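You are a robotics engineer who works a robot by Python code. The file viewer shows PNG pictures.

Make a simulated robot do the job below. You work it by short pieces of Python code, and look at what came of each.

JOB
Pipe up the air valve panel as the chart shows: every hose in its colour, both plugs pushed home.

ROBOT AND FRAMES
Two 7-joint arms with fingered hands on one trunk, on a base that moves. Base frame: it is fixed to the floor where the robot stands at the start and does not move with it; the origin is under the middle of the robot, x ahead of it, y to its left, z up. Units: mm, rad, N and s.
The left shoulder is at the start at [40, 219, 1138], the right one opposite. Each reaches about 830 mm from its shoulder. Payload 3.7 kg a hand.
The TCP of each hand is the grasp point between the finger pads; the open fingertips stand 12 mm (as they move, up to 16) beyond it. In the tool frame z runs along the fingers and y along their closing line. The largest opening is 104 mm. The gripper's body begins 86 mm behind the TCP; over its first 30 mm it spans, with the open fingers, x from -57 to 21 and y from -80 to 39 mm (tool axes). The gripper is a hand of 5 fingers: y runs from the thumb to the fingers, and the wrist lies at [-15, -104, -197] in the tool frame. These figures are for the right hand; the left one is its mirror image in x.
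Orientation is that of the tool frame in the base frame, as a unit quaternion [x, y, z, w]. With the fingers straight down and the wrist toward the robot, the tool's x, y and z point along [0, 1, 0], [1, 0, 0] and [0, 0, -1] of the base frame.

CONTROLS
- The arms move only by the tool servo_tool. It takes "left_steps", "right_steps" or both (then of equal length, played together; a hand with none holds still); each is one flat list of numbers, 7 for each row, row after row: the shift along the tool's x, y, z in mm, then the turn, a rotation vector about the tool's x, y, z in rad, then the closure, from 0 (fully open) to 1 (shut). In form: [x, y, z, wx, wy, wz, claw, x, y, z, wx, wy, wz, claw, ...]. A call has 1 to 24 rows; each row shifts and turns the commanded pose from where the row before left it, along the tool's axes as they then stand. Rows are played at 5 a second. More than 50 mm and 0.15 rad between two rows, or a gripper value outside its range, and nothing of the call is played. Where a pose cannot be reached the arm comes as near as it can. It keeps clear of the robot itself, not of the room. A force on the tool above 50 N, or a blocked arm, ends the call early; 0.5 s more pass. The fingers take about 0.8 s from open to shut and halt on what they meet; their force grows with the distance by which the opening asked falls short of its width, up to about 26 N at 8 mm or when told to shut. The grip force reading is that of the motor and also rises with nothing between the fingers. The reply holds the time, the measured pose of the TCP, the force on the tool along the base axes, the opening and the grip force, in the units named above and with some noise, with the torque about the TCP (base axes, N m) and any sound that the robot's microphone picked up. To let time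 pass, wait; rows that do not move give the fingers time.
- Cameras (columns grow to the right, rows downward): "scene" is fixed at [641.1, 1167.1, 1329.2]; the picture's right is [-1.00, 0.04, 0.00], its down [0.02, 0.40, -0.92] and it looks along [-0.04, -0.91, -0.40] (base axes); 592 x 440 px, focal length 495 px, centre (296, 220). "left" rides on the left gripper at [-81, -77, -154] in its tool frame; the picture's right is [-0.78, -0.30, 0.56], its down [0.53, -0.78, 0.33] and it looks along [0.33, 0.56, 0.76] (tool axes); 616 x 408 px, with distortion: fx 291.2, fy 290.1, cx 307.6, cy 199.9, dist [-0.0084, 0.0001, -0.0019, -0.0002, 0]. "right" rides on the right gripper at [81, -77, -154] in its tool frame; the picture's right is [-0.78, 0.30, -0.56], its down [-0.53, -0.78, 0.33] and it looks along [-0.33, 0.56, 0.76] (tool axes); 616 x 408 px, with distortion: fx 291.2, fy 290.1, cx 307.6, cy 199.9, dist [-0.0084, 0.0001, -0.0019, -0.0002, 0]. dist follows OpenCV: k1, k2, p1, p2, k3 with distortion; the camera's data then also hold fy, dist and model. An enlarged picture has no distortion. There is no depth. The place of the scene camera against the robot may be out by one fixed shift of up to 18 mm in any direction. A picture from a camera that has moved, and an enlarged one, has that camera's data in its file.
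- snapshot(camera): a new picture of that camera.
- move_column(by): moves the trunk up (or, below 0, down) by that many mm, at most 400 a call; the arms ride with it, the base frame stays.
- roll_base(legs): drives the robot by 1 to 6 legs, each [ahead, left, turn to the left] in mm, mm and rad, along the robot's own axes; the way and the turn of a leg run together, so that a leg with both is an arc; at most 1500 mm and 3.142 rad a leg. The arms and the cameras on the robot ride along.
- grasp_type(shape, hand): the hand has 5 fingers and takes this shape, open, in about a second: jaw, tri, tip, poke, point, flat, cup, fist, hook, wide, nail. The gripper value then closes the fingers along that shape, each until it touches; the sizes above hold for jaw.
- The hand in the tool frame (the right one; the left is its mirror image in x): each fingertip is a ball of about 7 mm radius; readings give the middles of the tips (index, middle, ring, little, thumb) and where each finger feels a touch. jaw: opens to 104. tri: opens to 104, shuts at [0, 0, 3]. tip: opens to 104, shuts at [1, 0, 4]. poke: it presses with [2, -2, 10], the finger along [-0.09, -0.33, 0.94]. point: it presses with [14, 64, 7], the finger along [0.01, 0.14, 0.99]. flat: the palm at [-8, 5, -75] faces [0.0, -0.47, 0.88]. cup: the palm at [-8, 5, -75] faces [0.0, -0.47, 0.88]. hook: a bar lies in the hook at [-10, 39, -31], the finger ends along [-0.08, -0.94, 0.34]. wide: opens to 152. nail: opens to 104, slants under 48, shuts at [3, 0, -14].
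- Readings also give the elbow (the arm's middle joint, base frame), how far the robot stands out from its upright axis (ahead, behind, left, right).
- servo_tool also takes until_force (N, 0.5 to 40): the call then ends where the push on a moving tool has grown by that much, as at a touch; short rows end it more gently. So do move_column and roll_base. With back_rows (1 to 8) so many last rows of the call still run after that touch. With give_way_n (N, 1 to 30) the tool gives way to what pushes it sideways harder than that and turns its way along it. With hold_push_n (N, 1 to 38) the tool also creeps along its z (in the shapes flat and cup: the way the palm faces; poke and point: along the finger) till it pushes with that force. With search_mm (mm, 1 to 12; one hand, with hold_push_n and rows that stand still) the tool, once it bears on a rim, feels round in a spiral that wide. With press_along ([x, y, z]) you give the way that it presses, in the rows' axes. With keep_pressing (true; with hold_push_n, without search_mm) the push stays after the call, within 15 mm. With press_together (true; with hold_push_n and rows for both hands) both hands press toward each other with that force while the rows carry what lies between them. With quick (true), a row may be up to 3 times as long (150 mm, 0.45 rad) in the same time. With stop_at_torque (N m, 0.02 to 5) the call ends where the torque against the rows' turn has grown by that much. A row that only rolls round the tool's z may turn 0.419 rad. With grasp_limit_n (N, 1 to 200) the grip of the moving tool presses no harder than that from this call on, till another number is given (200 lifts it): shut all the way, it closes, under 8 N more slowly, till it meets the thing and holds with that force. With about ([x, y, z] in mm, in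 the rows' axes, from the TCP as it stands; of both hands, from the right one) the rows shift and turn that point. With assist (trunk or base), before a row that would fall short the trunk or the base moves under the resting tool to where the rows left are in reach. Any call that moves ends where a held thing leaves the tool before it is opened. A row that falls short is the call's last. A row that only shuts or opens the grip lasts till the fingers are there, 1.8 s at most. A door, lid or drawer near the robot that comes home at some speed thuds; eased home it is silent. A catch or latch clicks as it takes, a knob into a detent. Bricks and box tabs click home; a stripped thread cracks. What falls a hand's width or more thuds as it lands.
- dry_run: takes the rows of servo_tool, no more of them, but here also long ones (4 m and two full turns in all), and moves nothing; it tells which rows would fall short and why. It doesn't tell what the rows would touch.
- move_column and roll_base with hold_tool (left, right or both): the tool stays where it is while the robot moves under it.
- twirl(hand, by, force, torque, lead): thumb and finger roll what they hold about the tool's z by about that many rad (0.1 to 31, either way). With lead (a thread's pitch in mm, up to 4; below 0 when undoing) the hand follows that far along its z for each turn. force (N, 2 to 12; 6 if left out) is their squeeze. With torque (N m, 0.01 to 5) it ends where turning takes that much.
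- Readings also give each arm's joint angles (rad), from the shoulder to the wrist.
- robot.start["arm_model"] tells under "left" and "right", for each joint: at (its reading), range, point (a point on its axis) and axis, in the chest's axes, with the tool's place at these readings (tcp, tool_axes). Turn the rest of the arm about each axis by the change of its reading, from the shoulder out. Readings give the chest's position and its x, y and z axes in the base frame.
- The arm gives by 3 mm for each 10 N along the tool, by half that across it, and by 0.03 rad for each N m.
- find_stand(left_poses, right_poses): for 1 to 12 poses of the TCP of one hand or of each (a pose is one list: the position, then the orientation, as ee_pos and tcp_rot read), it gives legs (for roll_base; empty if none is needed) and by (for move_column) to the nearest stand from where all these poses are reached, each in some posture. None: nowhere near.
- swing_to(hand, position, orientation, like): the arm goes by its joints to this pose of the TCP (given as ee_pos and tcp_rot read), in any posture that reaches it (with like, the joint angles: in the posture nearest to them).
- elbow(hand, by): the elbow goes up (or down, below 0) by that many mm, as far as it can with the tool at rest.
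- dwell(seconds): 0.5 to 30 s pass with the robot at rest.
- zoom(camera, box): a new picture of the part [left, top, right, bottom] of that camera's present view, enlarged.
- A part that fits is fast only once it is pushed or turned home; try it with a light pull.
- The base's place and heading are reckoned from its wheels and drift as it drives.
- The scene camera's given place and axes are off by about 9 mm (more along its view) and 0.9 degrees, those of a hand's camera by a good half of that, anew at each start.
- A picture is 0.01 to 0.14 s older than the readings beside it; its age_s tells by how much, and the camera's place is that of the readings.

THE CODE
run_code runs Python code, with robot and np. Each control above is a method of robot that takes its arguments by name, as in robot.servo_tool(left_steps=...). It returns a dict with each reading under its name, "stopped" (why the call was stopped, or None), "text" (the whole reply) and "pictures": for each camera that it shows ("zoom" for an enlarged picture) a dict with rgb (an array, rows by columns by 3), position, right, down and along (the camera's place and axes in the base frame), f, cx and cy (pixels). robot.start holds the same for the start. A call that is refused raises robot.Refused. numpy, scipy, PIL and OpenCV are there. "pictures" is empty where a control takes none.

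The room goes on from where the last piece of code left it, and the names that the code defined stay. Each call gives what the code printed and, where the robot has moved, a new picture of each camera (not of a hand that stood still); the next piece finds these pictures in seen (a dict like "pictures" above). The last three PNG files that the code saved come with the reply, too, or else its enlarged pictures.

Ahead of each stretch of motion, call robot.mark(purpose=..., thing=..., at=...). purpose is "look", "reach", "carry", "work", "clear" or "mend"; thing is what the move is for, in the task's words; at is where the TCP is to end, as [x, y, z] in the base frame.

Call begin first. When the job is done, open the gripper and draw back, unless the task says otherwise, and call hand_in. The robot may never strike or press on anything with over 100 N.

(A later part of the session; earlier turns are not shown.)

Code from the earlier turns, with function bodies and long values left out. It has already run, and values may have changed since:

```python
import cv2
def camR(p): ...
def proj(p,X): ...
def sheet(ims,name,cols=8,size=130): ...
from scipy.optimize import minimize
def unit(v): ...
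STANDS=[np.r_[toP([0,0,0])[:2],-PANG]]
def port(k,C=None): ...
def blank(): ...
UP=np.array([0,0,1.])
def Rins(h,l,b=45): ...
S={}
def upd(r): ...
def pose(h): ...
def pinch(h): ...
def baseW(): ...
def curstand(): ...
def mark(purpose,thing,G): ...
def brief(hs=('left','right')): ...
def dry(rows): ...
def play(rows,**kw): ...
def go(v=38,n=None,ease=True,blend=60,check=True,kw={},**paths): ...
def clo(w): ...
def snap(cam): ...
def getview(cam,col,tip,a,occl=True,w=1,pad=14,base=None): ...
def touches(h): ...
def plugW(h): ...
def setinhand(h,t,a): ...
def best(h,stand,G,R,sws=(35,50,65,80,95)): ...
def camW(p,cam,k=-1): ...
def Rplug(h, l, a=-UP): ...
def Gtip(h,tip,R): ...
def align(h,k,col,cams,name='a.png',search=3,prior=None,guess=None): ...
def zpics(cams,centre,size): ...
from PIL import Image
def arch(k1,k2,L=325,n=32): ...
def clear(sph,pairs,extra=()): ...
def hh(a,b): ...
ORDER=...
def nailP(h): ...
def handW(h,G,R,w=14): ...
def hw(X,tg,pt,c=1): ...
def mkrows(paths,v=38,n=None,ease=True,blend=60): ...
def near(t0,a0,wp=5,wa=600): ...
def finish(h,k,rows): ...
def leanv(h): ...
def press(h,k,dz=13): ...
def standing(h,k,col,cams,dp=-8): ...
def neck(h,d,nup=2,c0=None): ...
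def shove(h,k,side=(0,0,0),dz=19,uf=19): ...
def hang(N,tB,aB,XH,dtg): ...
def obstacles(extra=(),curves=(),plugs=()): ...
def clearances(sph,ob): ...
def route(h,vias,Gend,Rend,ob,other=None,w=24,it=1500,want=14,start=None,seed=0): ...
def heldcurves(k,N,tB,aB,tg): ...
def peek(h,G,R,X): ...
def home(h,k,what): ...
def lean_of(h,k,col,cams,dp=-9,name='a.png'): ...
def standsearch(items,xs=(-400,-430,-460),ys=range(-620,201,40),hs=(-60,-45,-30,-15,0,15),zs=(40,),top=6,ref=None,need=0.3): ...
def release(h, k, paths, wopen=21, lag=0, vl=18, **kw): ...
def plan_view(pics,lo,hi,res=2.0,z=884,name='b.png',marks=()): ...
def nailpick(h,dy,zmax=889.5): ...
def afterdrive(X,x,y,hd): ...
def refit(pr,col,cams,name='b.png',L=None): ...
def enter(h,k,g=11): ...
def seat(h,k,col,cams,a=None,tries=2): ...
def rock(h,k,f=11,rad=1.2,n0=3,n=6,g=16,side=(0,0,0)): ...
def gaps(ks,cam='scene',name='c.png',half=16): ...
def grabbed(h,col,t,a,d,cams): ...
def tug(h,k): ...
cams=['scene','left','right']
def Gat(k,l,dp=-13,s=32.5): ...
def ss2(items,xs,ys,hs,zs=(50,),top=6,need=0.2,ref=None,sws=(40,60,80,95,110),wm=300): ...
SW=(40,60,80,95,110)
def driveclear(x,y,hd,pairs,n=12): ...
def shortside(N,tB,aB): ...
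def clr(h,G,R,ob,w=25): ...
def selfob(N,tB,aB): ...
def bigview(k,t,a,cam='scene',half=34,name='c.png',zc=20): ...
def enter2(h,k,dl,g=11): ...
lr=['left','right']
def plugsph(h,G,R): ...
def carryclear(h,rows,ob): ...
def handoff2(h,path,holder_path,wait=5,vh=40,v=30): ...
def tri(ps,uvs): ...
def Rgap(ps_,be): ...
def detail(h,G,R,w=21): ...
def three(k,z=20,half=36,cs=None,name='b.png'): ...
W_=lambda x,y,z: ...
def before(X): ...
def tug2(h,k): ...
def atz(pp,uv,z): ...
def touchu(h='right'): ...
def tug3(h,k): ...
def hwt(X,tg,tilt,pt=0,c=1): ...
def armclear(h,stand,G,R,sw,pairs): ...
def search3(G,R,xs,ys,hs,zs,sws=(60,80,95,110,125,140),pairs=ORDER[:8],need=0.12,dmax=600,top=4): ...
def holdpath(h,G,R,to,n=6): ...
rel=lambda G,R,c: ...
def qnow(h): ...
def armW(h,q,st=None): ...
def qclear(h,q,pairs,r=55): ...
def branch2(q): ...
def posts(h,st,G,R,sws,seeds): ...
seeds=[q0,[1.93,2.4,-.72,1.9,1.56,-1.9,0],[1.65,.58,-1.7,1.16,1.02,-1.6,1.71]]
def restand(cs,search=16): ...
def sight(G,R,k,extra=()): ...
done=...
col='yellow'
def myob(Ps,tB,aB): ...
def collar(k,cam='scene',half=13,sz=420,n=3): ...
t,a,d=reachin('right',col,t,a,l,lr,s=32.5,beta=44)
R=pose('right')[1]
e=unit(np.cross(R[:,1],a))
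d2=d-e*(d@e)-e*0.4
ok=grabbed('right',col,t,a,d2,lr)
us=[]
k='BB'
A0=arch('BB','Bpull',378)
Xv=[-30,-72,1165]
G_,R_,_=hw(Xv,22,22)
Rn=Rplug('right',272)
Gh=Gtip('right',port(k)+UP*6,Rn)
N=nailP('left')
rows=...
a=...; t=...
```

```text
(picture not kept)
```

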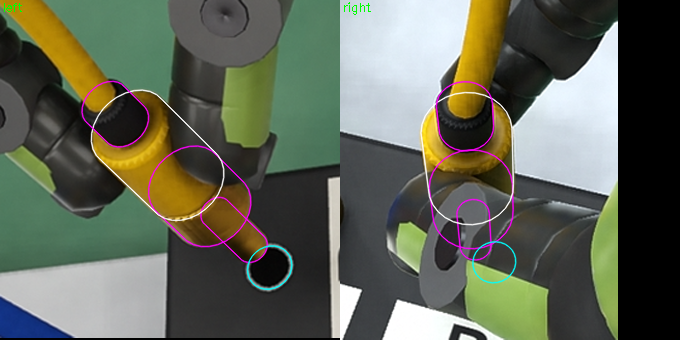

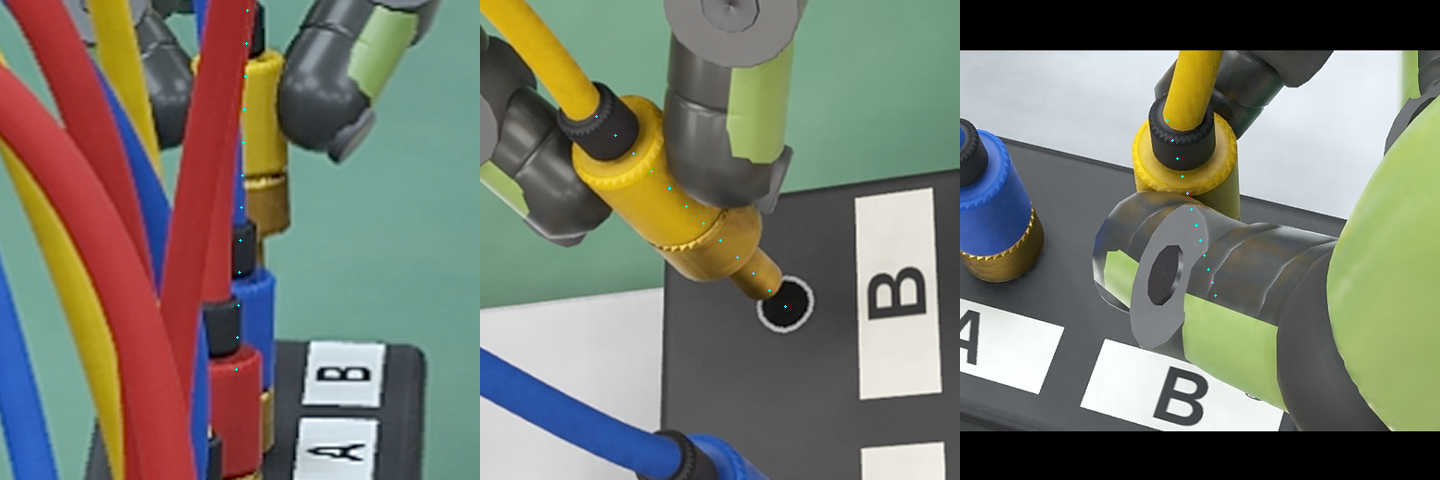

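```python
Rn=Rplug('right',272); go(right=[(Gtip('right',port(k)+UP*3.5,Rn),Rn,1)],n=3,kw=dict(grasp_limit_n=12)); print(touchu())
g=plugW('right'); t,a=align('right',k,col,lr,search=0,guess=g,prior=near(*g,wp=0.5,wa=100)); setinhand('right',t,a); three(k)
```

```text
right joints allow a turn about the tool's z of: [2.269, -2.793]
right G [   1.2 -172.5  965.5] F [-0.6  1.3 -0.1] w 12.6 gf 12.2 elb [-152. -614. 1114.] q [ 1.34  0.14 -1.61  1.8   0.6  -0.86  1.84]
4.95
left ports 1 offset [0.36 0.4 ] spread [0. 0.]
right no ports
[] tip-port [-0.29  1.49  3.12] a [-0.01  0.03 -1.  ] scores [327, 139]
right in hand: tip [-18.2  -3.3  28.9] a [-0.61 -0.07  0.79] beta 37.6 s 31.4 axis off [ 0.9 -0.9  0.6]
at 1239 s; pictures: scene, right, z.png, a.png, b.png
```

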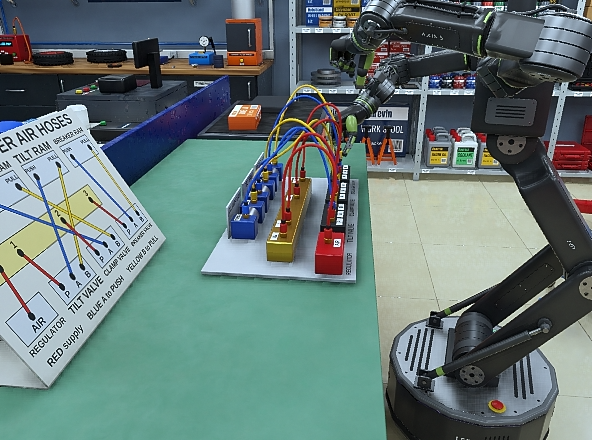

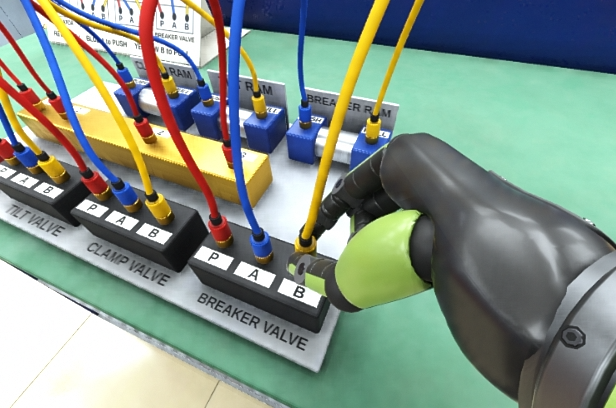

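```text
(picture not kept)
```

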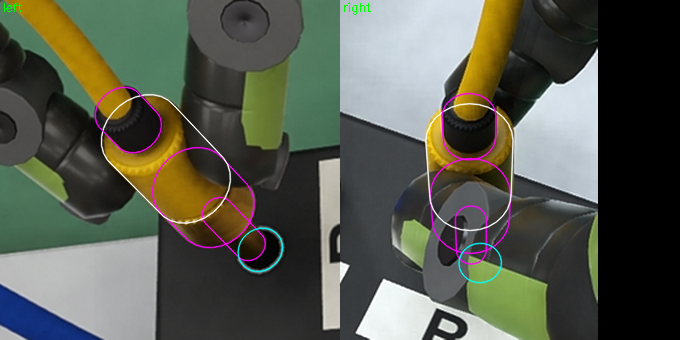

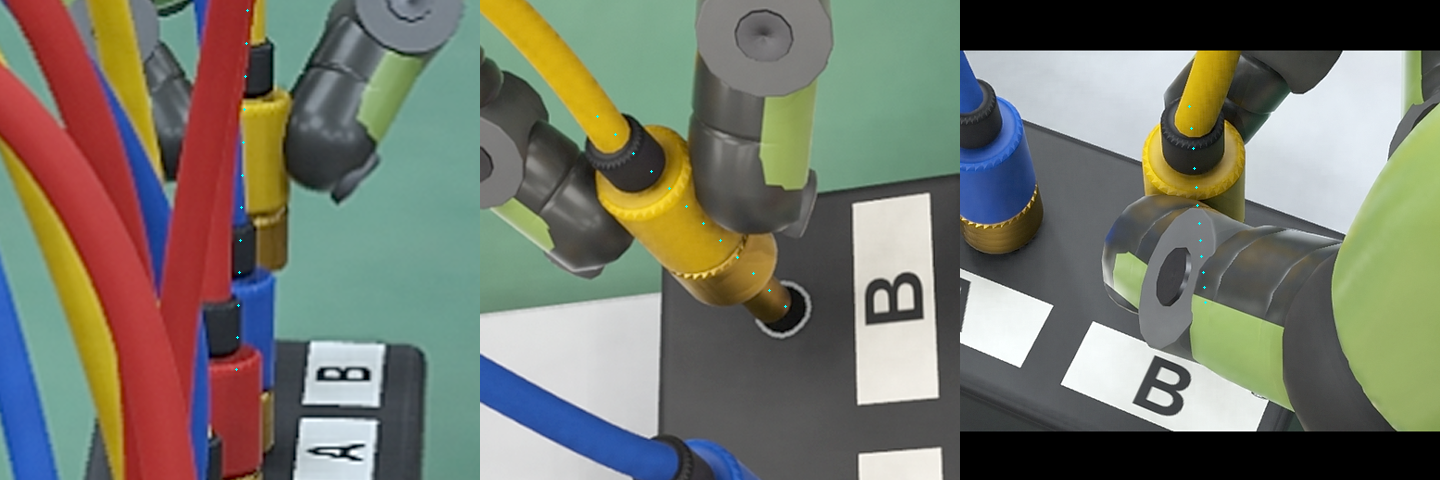

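```python
mark('work','yellow hose plug into BB',port(k)+UP*19)
enter('right',k,g=12); three(k,z=16); print(touchu(),touches('right'))
```

```text
enter False [-1.8  1.4 -6.4] [ 0.6 -0.2  4.4] w 13.3 gf 12.3 right_touch: [[1.8, 6.4, 2.9], -, -, -, [2.1, -7.1, 2.9]]
3.43 ['right_fingertips: [[2.1, 11.2, 3.0], [-7.2, -2.1, -58.5], [-25.4, -3.9, -64.9], [-37.6, -5.6, -70.2], [2.9, -12.6, 1.9]]', 'right_touch: [[1.8, 6.4, 2.9], -, -, -, [2.1, -7.1, 2.9]]']
at 1241 s; pictures: scene, right, b.png
```

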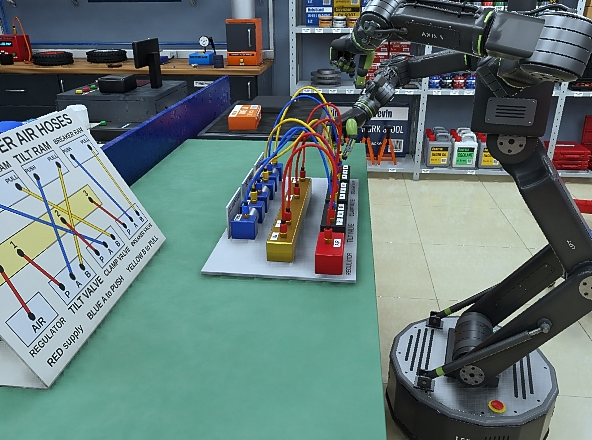

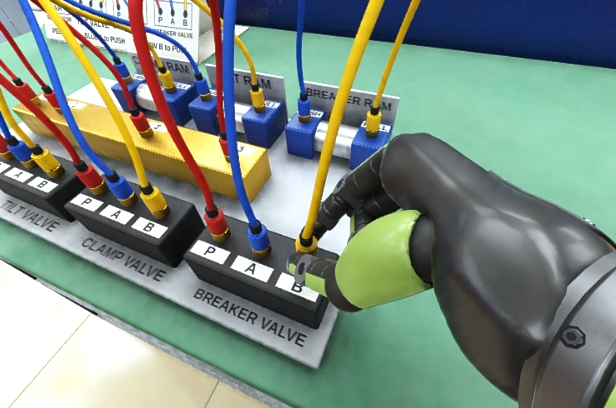

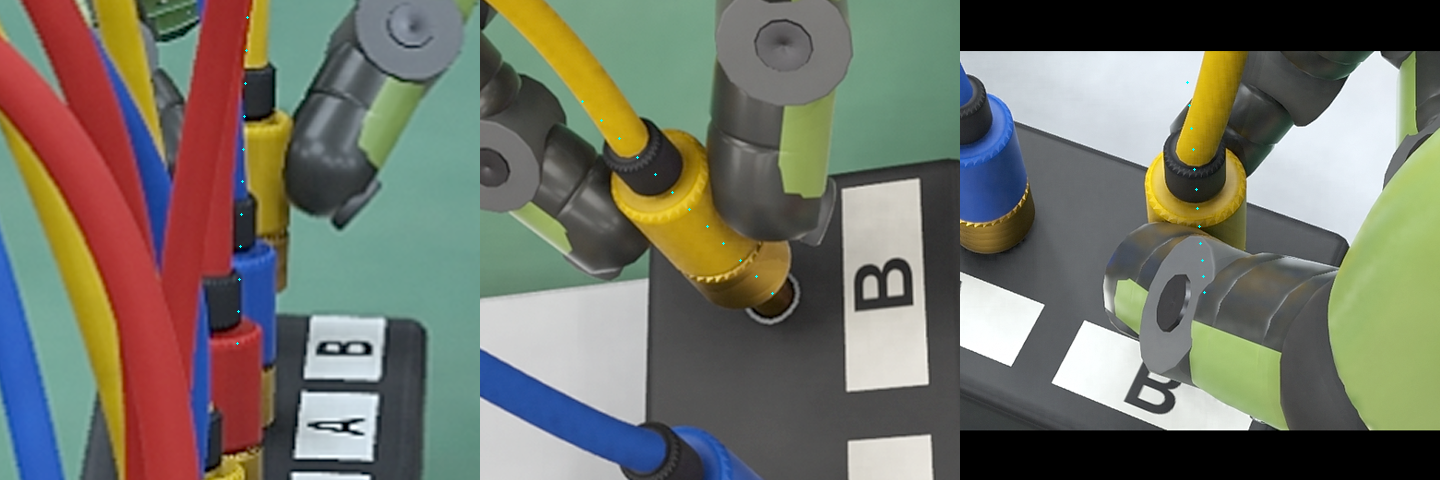

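```python
ok=rock('right',k,f=13.5,g=17,side=(0.2,-0.3,0),n0=4,n=6,rad=0.9); print(ok,touchu()); three(k,z=12)
Image.fromarray(np.hstack([collar(x,'left') for x in ('BB','BA','BP')])).save('c.png')
```

```text
rock None [-0.  -1.5 14.2] [-0.6 -0.7 12.2] ['heard: snap'] w 12.6 gf 17.0 right_touch: [[5.0, 7.4, 3.3], -, -, -, [3.8, -6.4, 2.8]]
True 5.27
at 1243 s; pictures: scene, right, b.png, c.png
```

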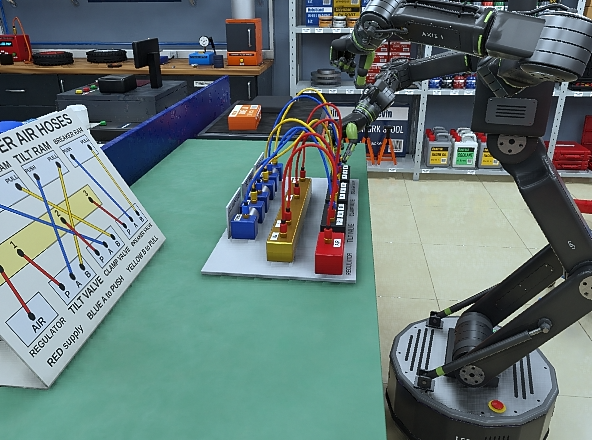

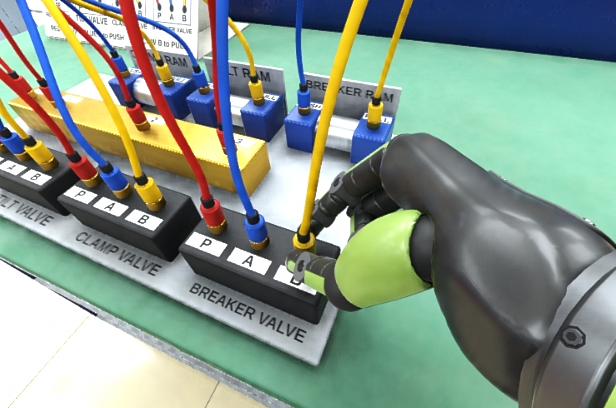

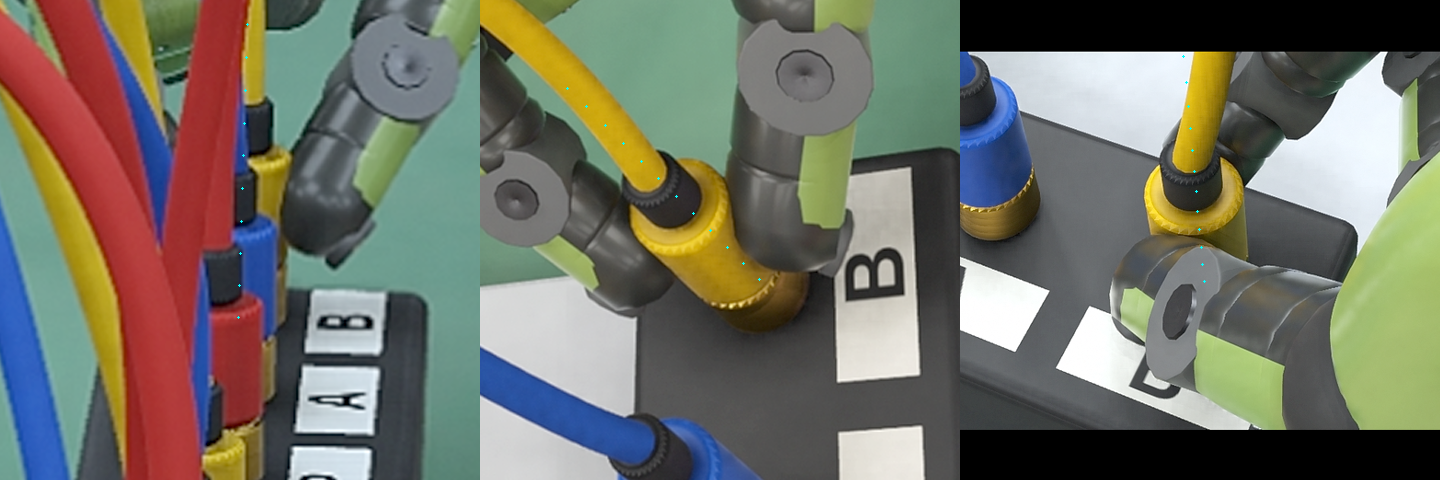

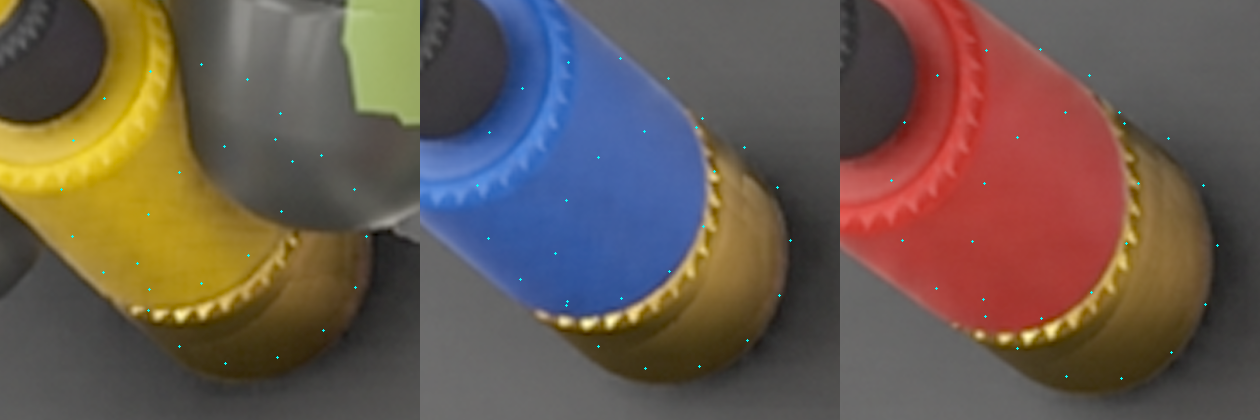

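```python
f=tug3('right',k)
Image.fromarray(np.hstack([collar(x,'left') for x in ('BB','BA','BP')])).save('c.png'); print(f,touchu())
```

```text
pull [-0.   1.1 18.4] [ 1.4 -1.1 -1. ] []
-1.0 3.15
at 1246 s; pictures: scene, right, c.png
```

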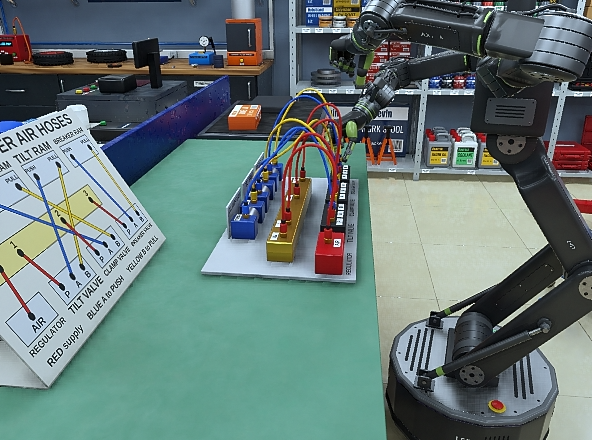

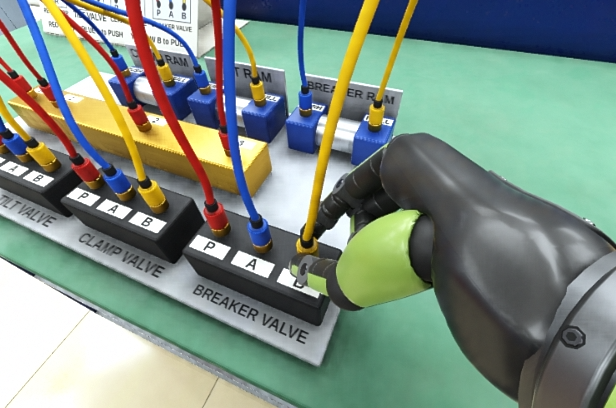

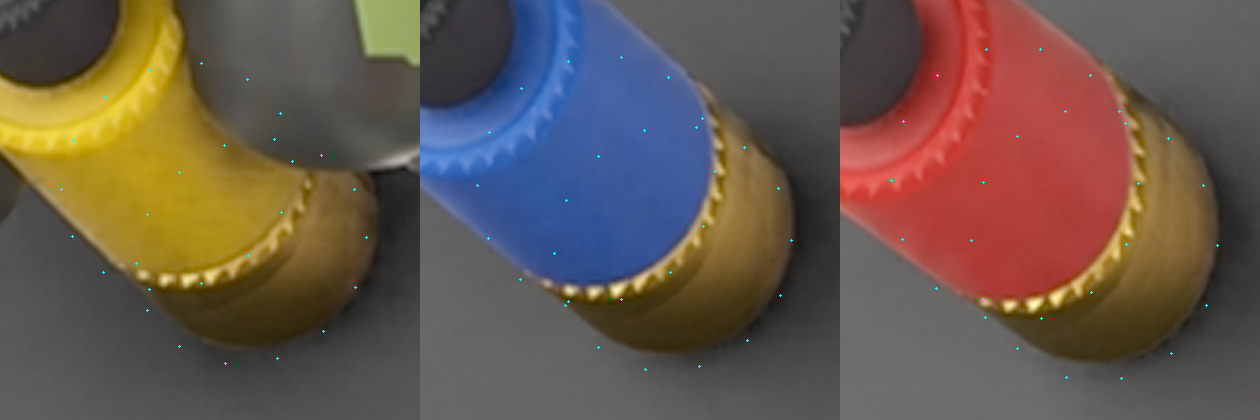

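```python
G0=pinch('right'); R0=pose('right')[1]; b=baseW()
GE=np.array([-130,-370,1090.]); RE=Rins('right',258)
pr=[(G0-R0[:,2]*36+[0,-8,0],R0,clo(21)),(G0+[-35,-100,70],Rins('right',268),clo(50)),(GE,RE,0)]
for X,tg,pt in (([-150,110,1170],65,20),([-140,90,1175],55,20),([-130,60,1180],50,15)):
    G_,R_,_=hw(X,tg,pt,0); print(X,tg,[peek('left',G_,R_,port(x)) for x in ('AIR','Cpush','CA')],dry(mkrows({'left':[hw([-70,-30,1185],32,22,clo(40)),(G_,R_,0)]},v=26)))
```

```text
[-150, 110, 1170] 65 ['az 211 el 45 dist 484 u -0.05 v 0.56', 'az 190 el 36 dist 581 u -0.05 v 0.20', 'az 163 el 48 dist 460 u 0.36 v 0.09'] every row is in reach
[-140, 90, 1175] 55 ['az 211 el 47 dist 481 u -0.07 v 0.73', 'az 190 el 37 dist 576 u -0.11 v 0.33', 'az 161 el 49 dist 460 u 0.29 v 0.17'] every row is in reach
[-130, 60, 1180] 50 ['az 216 el 48 dist 490 u -0.09 v 0.83', 'az 193 el 39 dist 575 u -0.17 v 0.40', 'az 165 el 53 dist 456 u 0.23 v 0.21'] every row is in reach
at 1246 s; pictures: scene
```

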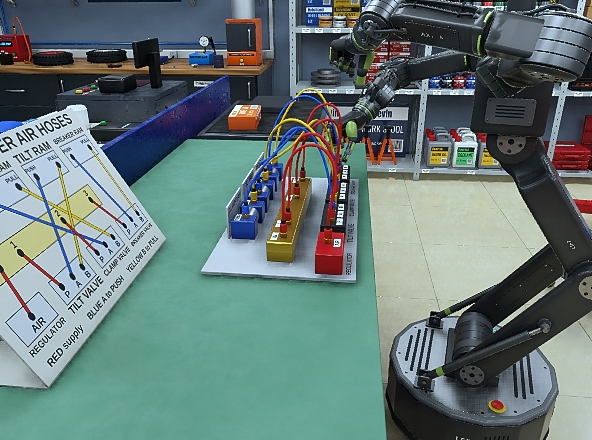

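```python
rows=release('right','BB',dict(right=pr,left=[hw([-70,-30,1185],34,22,clo(40)),hw([-150,110,1170],68,20,0)]),wopen=21,lag=2,vl=26,v=28)
if rows is not None:
    mark('clear','yellow hose BB to breaker ram pull',GE); finish('right','BB',rows); done=ORDER[:10]; print(qclear('left',qnow('left'),done))
```

```text
15 right hand would fall short: row 13, 14, 15 (row 13: joint 4 at its end (1 is at the shoulder); short by 22.0 mm and 0.017 rad; the last pose is in reach with the trunk moved by -100.0 mm; with assist the robot looks for a place from which the rows are in reach) {'right': [('plug', ((1, 'BB'), 0)), ('hose', ((7, 'BB'), 2)), ('panel', (12, 0))], 'left': [('plug', ((169, 'CB'), 0)), ('hose', ((79, 'BP'), 0)), ('panel', (221, 0))], 'hands': (123, 0)}
at 1246 s; pictures: scene
```

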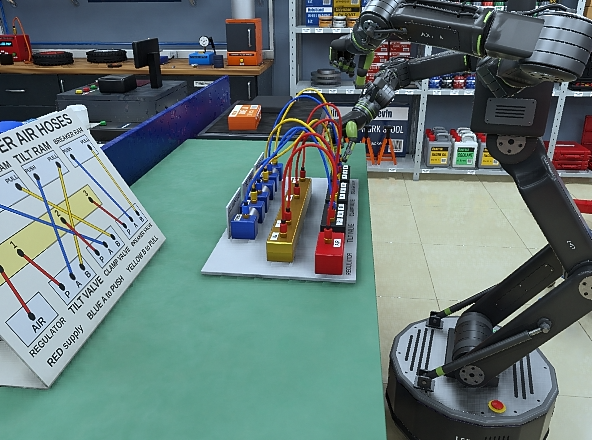

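```python
GE=np.array([-60,-400,1075.]); RE=Rins('right',266)
pr=[(G0-R0[:,2]*36+[0,-8,0],R0,clo(21)),(G0+[-15,-105,68],Rins('right',270),clo(50)),(GE,RE,0)]
rows=release('right','BB',dict(right=pr,left=[hw([-70,-30,1185],34,22,clo(40)),hw([-150,110,1170],68,20,0)]),wopen=21,lag=2,vl=26,v=28)
if rows is not None:
    mark('clear','yellow hose BB to breaker ram pull',GE); finish('right','BB',rows); done=ORDER[:10]; print(qclear('left',qnow('left'),done))
```

```text
15 every row is in reach {'right': [('plug', ((1, 'BB'), 0)), ('hose', ((7, 'BB'), 2)), ('panel', (12, 0))], 'left': [('plug', ((169, 'CB'), 0)), ('hose', ((79, 'BP'), 0)), ('panel', (221, 0))], 'hands': (123, 0)}
left joints allow a turn about the tool's z of: [2.967, -1.047] | right joints allow a turn about the tool's z of: [2.618, -0.524]
right G [ -60.5 -401.5 1074.4] F [0.4 0.5 0.6] w 102.0 gf 0.0 elb [-311. -810. 1185.] q [ 1.57  0.96 -1.48  2.33  1.08 -0.79  1.7 ]
left G [-141.1  109.4 1152.9] F [ 0.  -0.2  0.3] w 98.8 gf 0.1 elb [-543.  162. 1158.] q [ 1.73  2.48 -1.1   2.21  2.18 -1.16 -0.37]
(222, 155, array([-538.,  163., 1158.]), array([-140.,  108., 1159.]))
at 1251 s; pictures: scene, right, left
```

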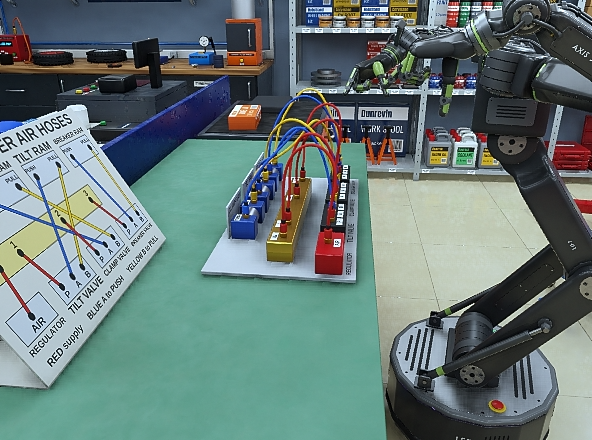

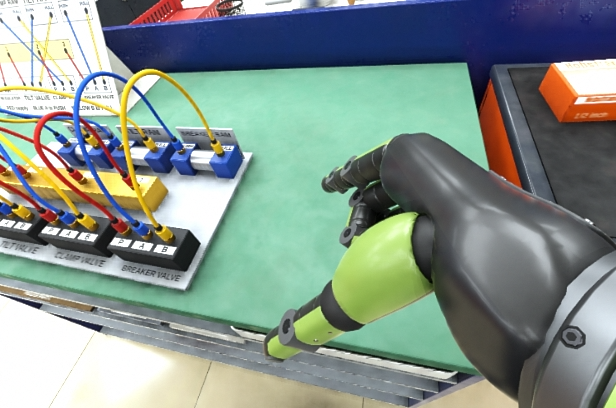

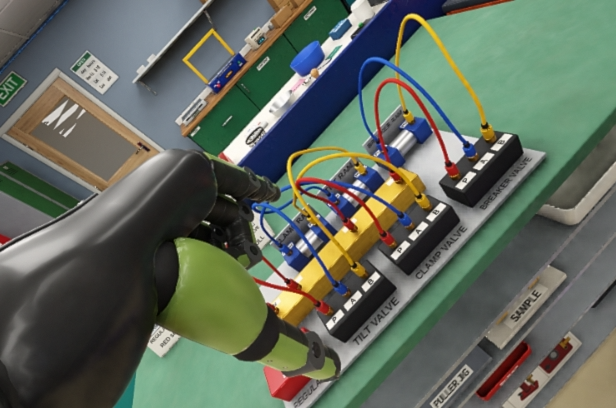

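```python
def tile(k,cam,half=20,sz=250):
    X=port(k)+UP*10; p=zpics([cam],X,36)[0]; u=proj(p,X); up=proj(p,X+UP*10)-u; ang=np.degrees(np.arctan2(up[0],-up[1])); s=p['f']/np.linalg.norm(X-p['position'])*half
    M=cv2.getRotationMatrix2D((float(u[0]),float(u[1])),float(ang),sz/2/s); M[:,2]+=sz/2-u
    im=cv2.warpAffine(p['rgb'],M,(sz,sz),flags=cv2.INTER_CUBIC); return (k+' '+cam,(255*(im/255.)**0.7).astype(np.uint8))
A_=[('AIR','scene'),('IN','scene'),('TP','left'),('M1','scene'),('CP','left'),('M2','left'),('BP','left'),('M3','right'),('TA','left'),('Tpush','right')]
B_=[('CA','left'),('Cpush','scene'),('BA','right'),('Bpush','right'),('TB','left'),('Tpull','right'),('CB','left'),('Cpull','scene'),('BB','right'),('Bpull','right')]
sheet([tile(*x) for x in A_],'a.png',5,250); sheet([tile(*x) for x in B_],'b.png',5,250)
z1=robot.zoom(camera='left',box=[225,5,585,365])['pictures']['zoom']['rgb']; z2=robot.zoom(camera='scene',box=[0,120,175,380])['pictures']['zoom']['rgb']
Image.fromarray(np.hstack([cv2.resize(z1,None,fx=600/z1.shape[0],fy=600/z1.shape[0],interpolation=cv2.INTER_CUBIC)[:600],cv2.resize(z2,None,fx=600/z2.shape[0],fy=600/z2.shape[0],interpolation=cv2.INTER_CUBIC)[:600]])).save('c.png')
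```

```text
at 1251 s; pictures: a.png, b.png, c.png
```

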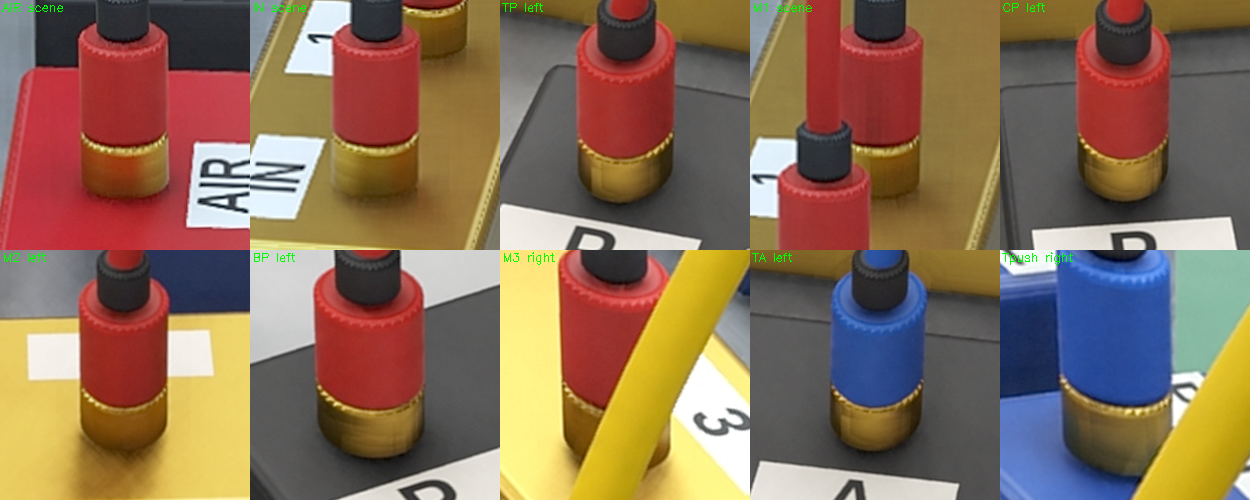

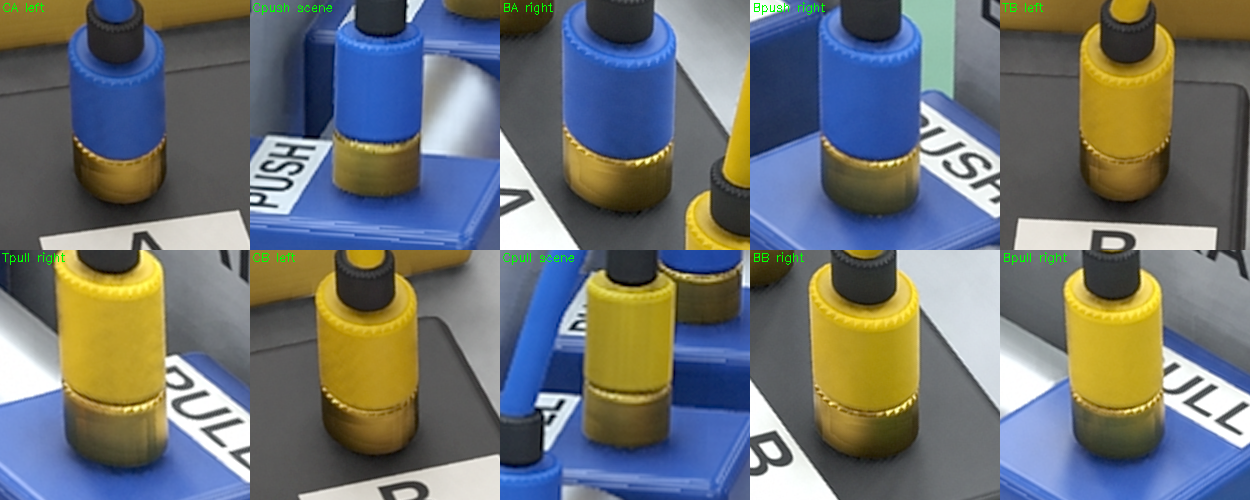

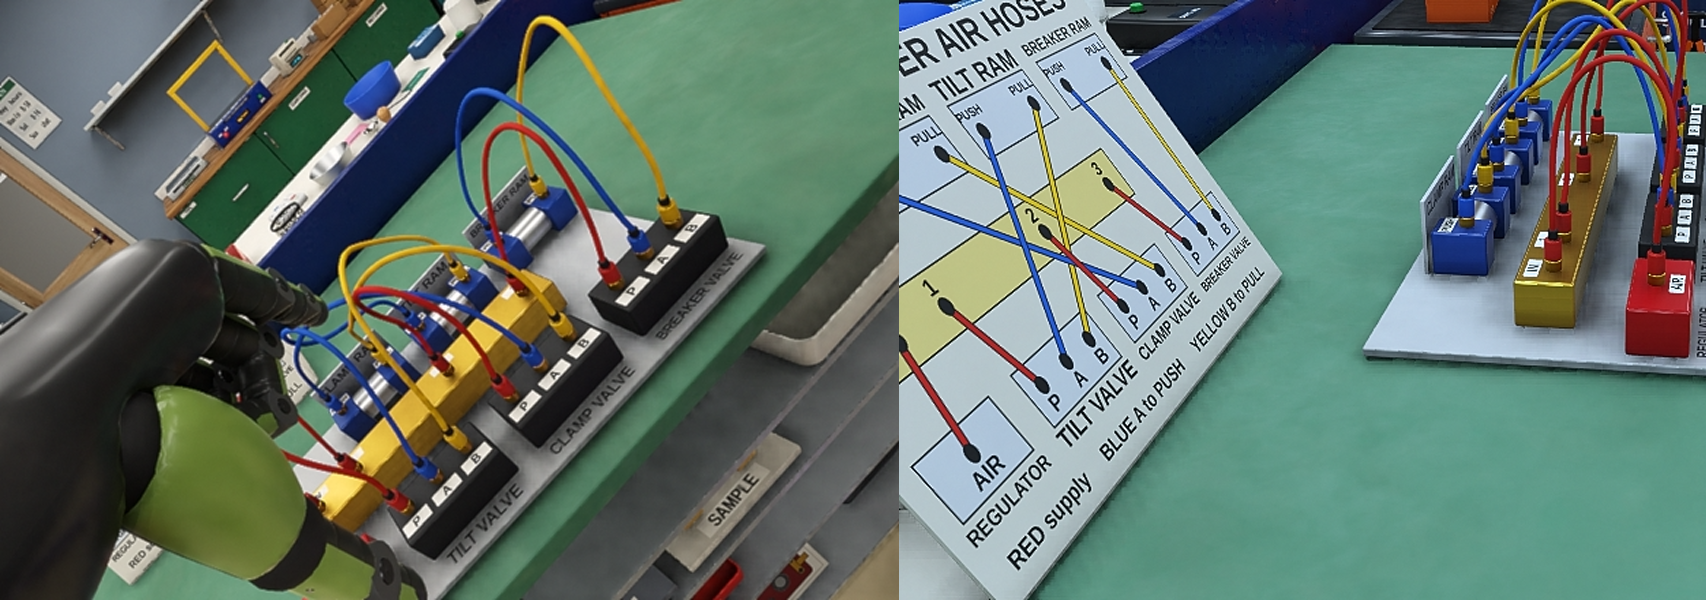

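```python
COL={x:c for p,c in zip(ORDER,['red','red','red','blue','yellow','blue','yellow','red','blue','yellow']) for x in p}
res={}
for cam in cams:
    bw=camW(snap(cam),cam); out=[]
    for x in ['AIR','TP','TA','TB','CP','CA','CB','BP','BA','BB','IN','M1','M2','M3','Cpush','Cpull','Tpush','Tpull','Bpush','Bpull']:
        X=port(x); c=camR(bw)@(X-bw['position'])
        if c[2]<60 or abs(c[0]/c[2])>1.0 or abs(c[1]/c[2])>0.64: continue
        v=getview(cam,COL[x],X-UP*13,-UP,True,1,14); e=unit(np.cross(UP,X-bw['position']))
        g=[(v.score(X+UP*(dz-13)+e*de,-UP),dz,de) for dz in np.arange(-6,6.1,.5) for de in np.arange(-3,3.1,.5)]; s,dz,de=max(g)
        o=minimize(lambda q:-v.score(X+UP*(q[0]-13)+e*q[1],-UP),[dz,de],method='Nelder-Mead',options=dict(xatol=.03,fatol=.1,initial_simplex=[[dz,de],[dz+.4,de],[dz,de+.4]]))
        if -o.fun>200: out.append('%s %.1f(%.1f|%d)'%(x,*o.x,-o.fun))
    print(cam,' '.join(out))
Image.fromarray(np.hstack([collar(x,sz=300) for x in ('Cpush','Cpull','Tpush','Tpull','Bpush','Bpull')])).save('c.png'); blank()
```

```text
scene AIR 0.1(0.3|247) TP -0.2(0.6|221) IN 0.1(-0.1|330) M1 -0.1(-0.6|236) M2 0.1(-0.3|308) M3 0.0(-0.5|323) Cpush 0.5(-0.4|339) Cpull 0.4(-0.8|317) Tpush 0.2(-0.2|254) Tpull -0.2(-0.4|284) Bpush 0.8(-0.2|222)
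left TP 1.2(-0.1|359) TA 1.7(-0.4|347) TB 1.5(-0.3|328) CP 1.2(0.3|368) CA 0.9(1.1|360) CB 0.7(1.3|354) BP 0.7(0.9|379) BA 0.3(1.0|373) BB -0.5(0.7|359) M1 -0.0(-0.0|248) M2 0.3(0.3|327) Cpush 0.4(-0.8|305) Cpull 0.1(-0.7|202) Tpush 0.5(0.3|202) Tpull -0.0(0.7|248) Bpull -0.4(0.1|293)
right TB 0.0(0.1|439) CP 0.6(0.9|410) CA 0.8(0.5|393) CB 0.6(0.5|447) BP 0.4(0.5|346) BA 0.8(0.7|383) BB 0.3(1.5|387) M2 0.0(1.3|421) M3 -0.8(1.2|203) Cpush 0.2(0.9|428) Cpull -0.2(1.3|338) Tpush 0.4(1.4|313) Tpull 0.1(1.9|328) Bpush -0.5(0.7|327) Bpull -1.0(1.6|288)
at 1251 s; pictures: c.png, z.png
```

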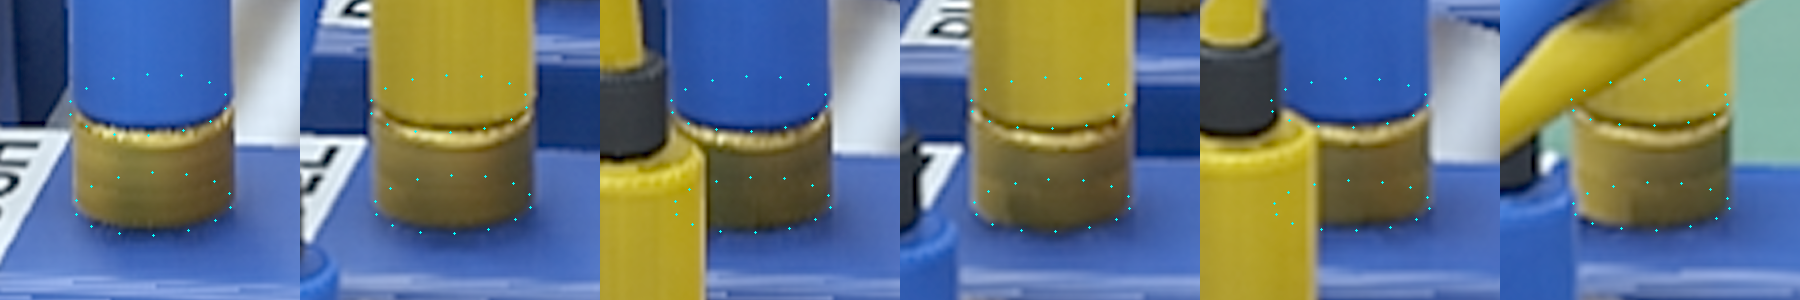

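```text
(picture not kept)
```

Request:
hand_in()

```text
Handed in.
```

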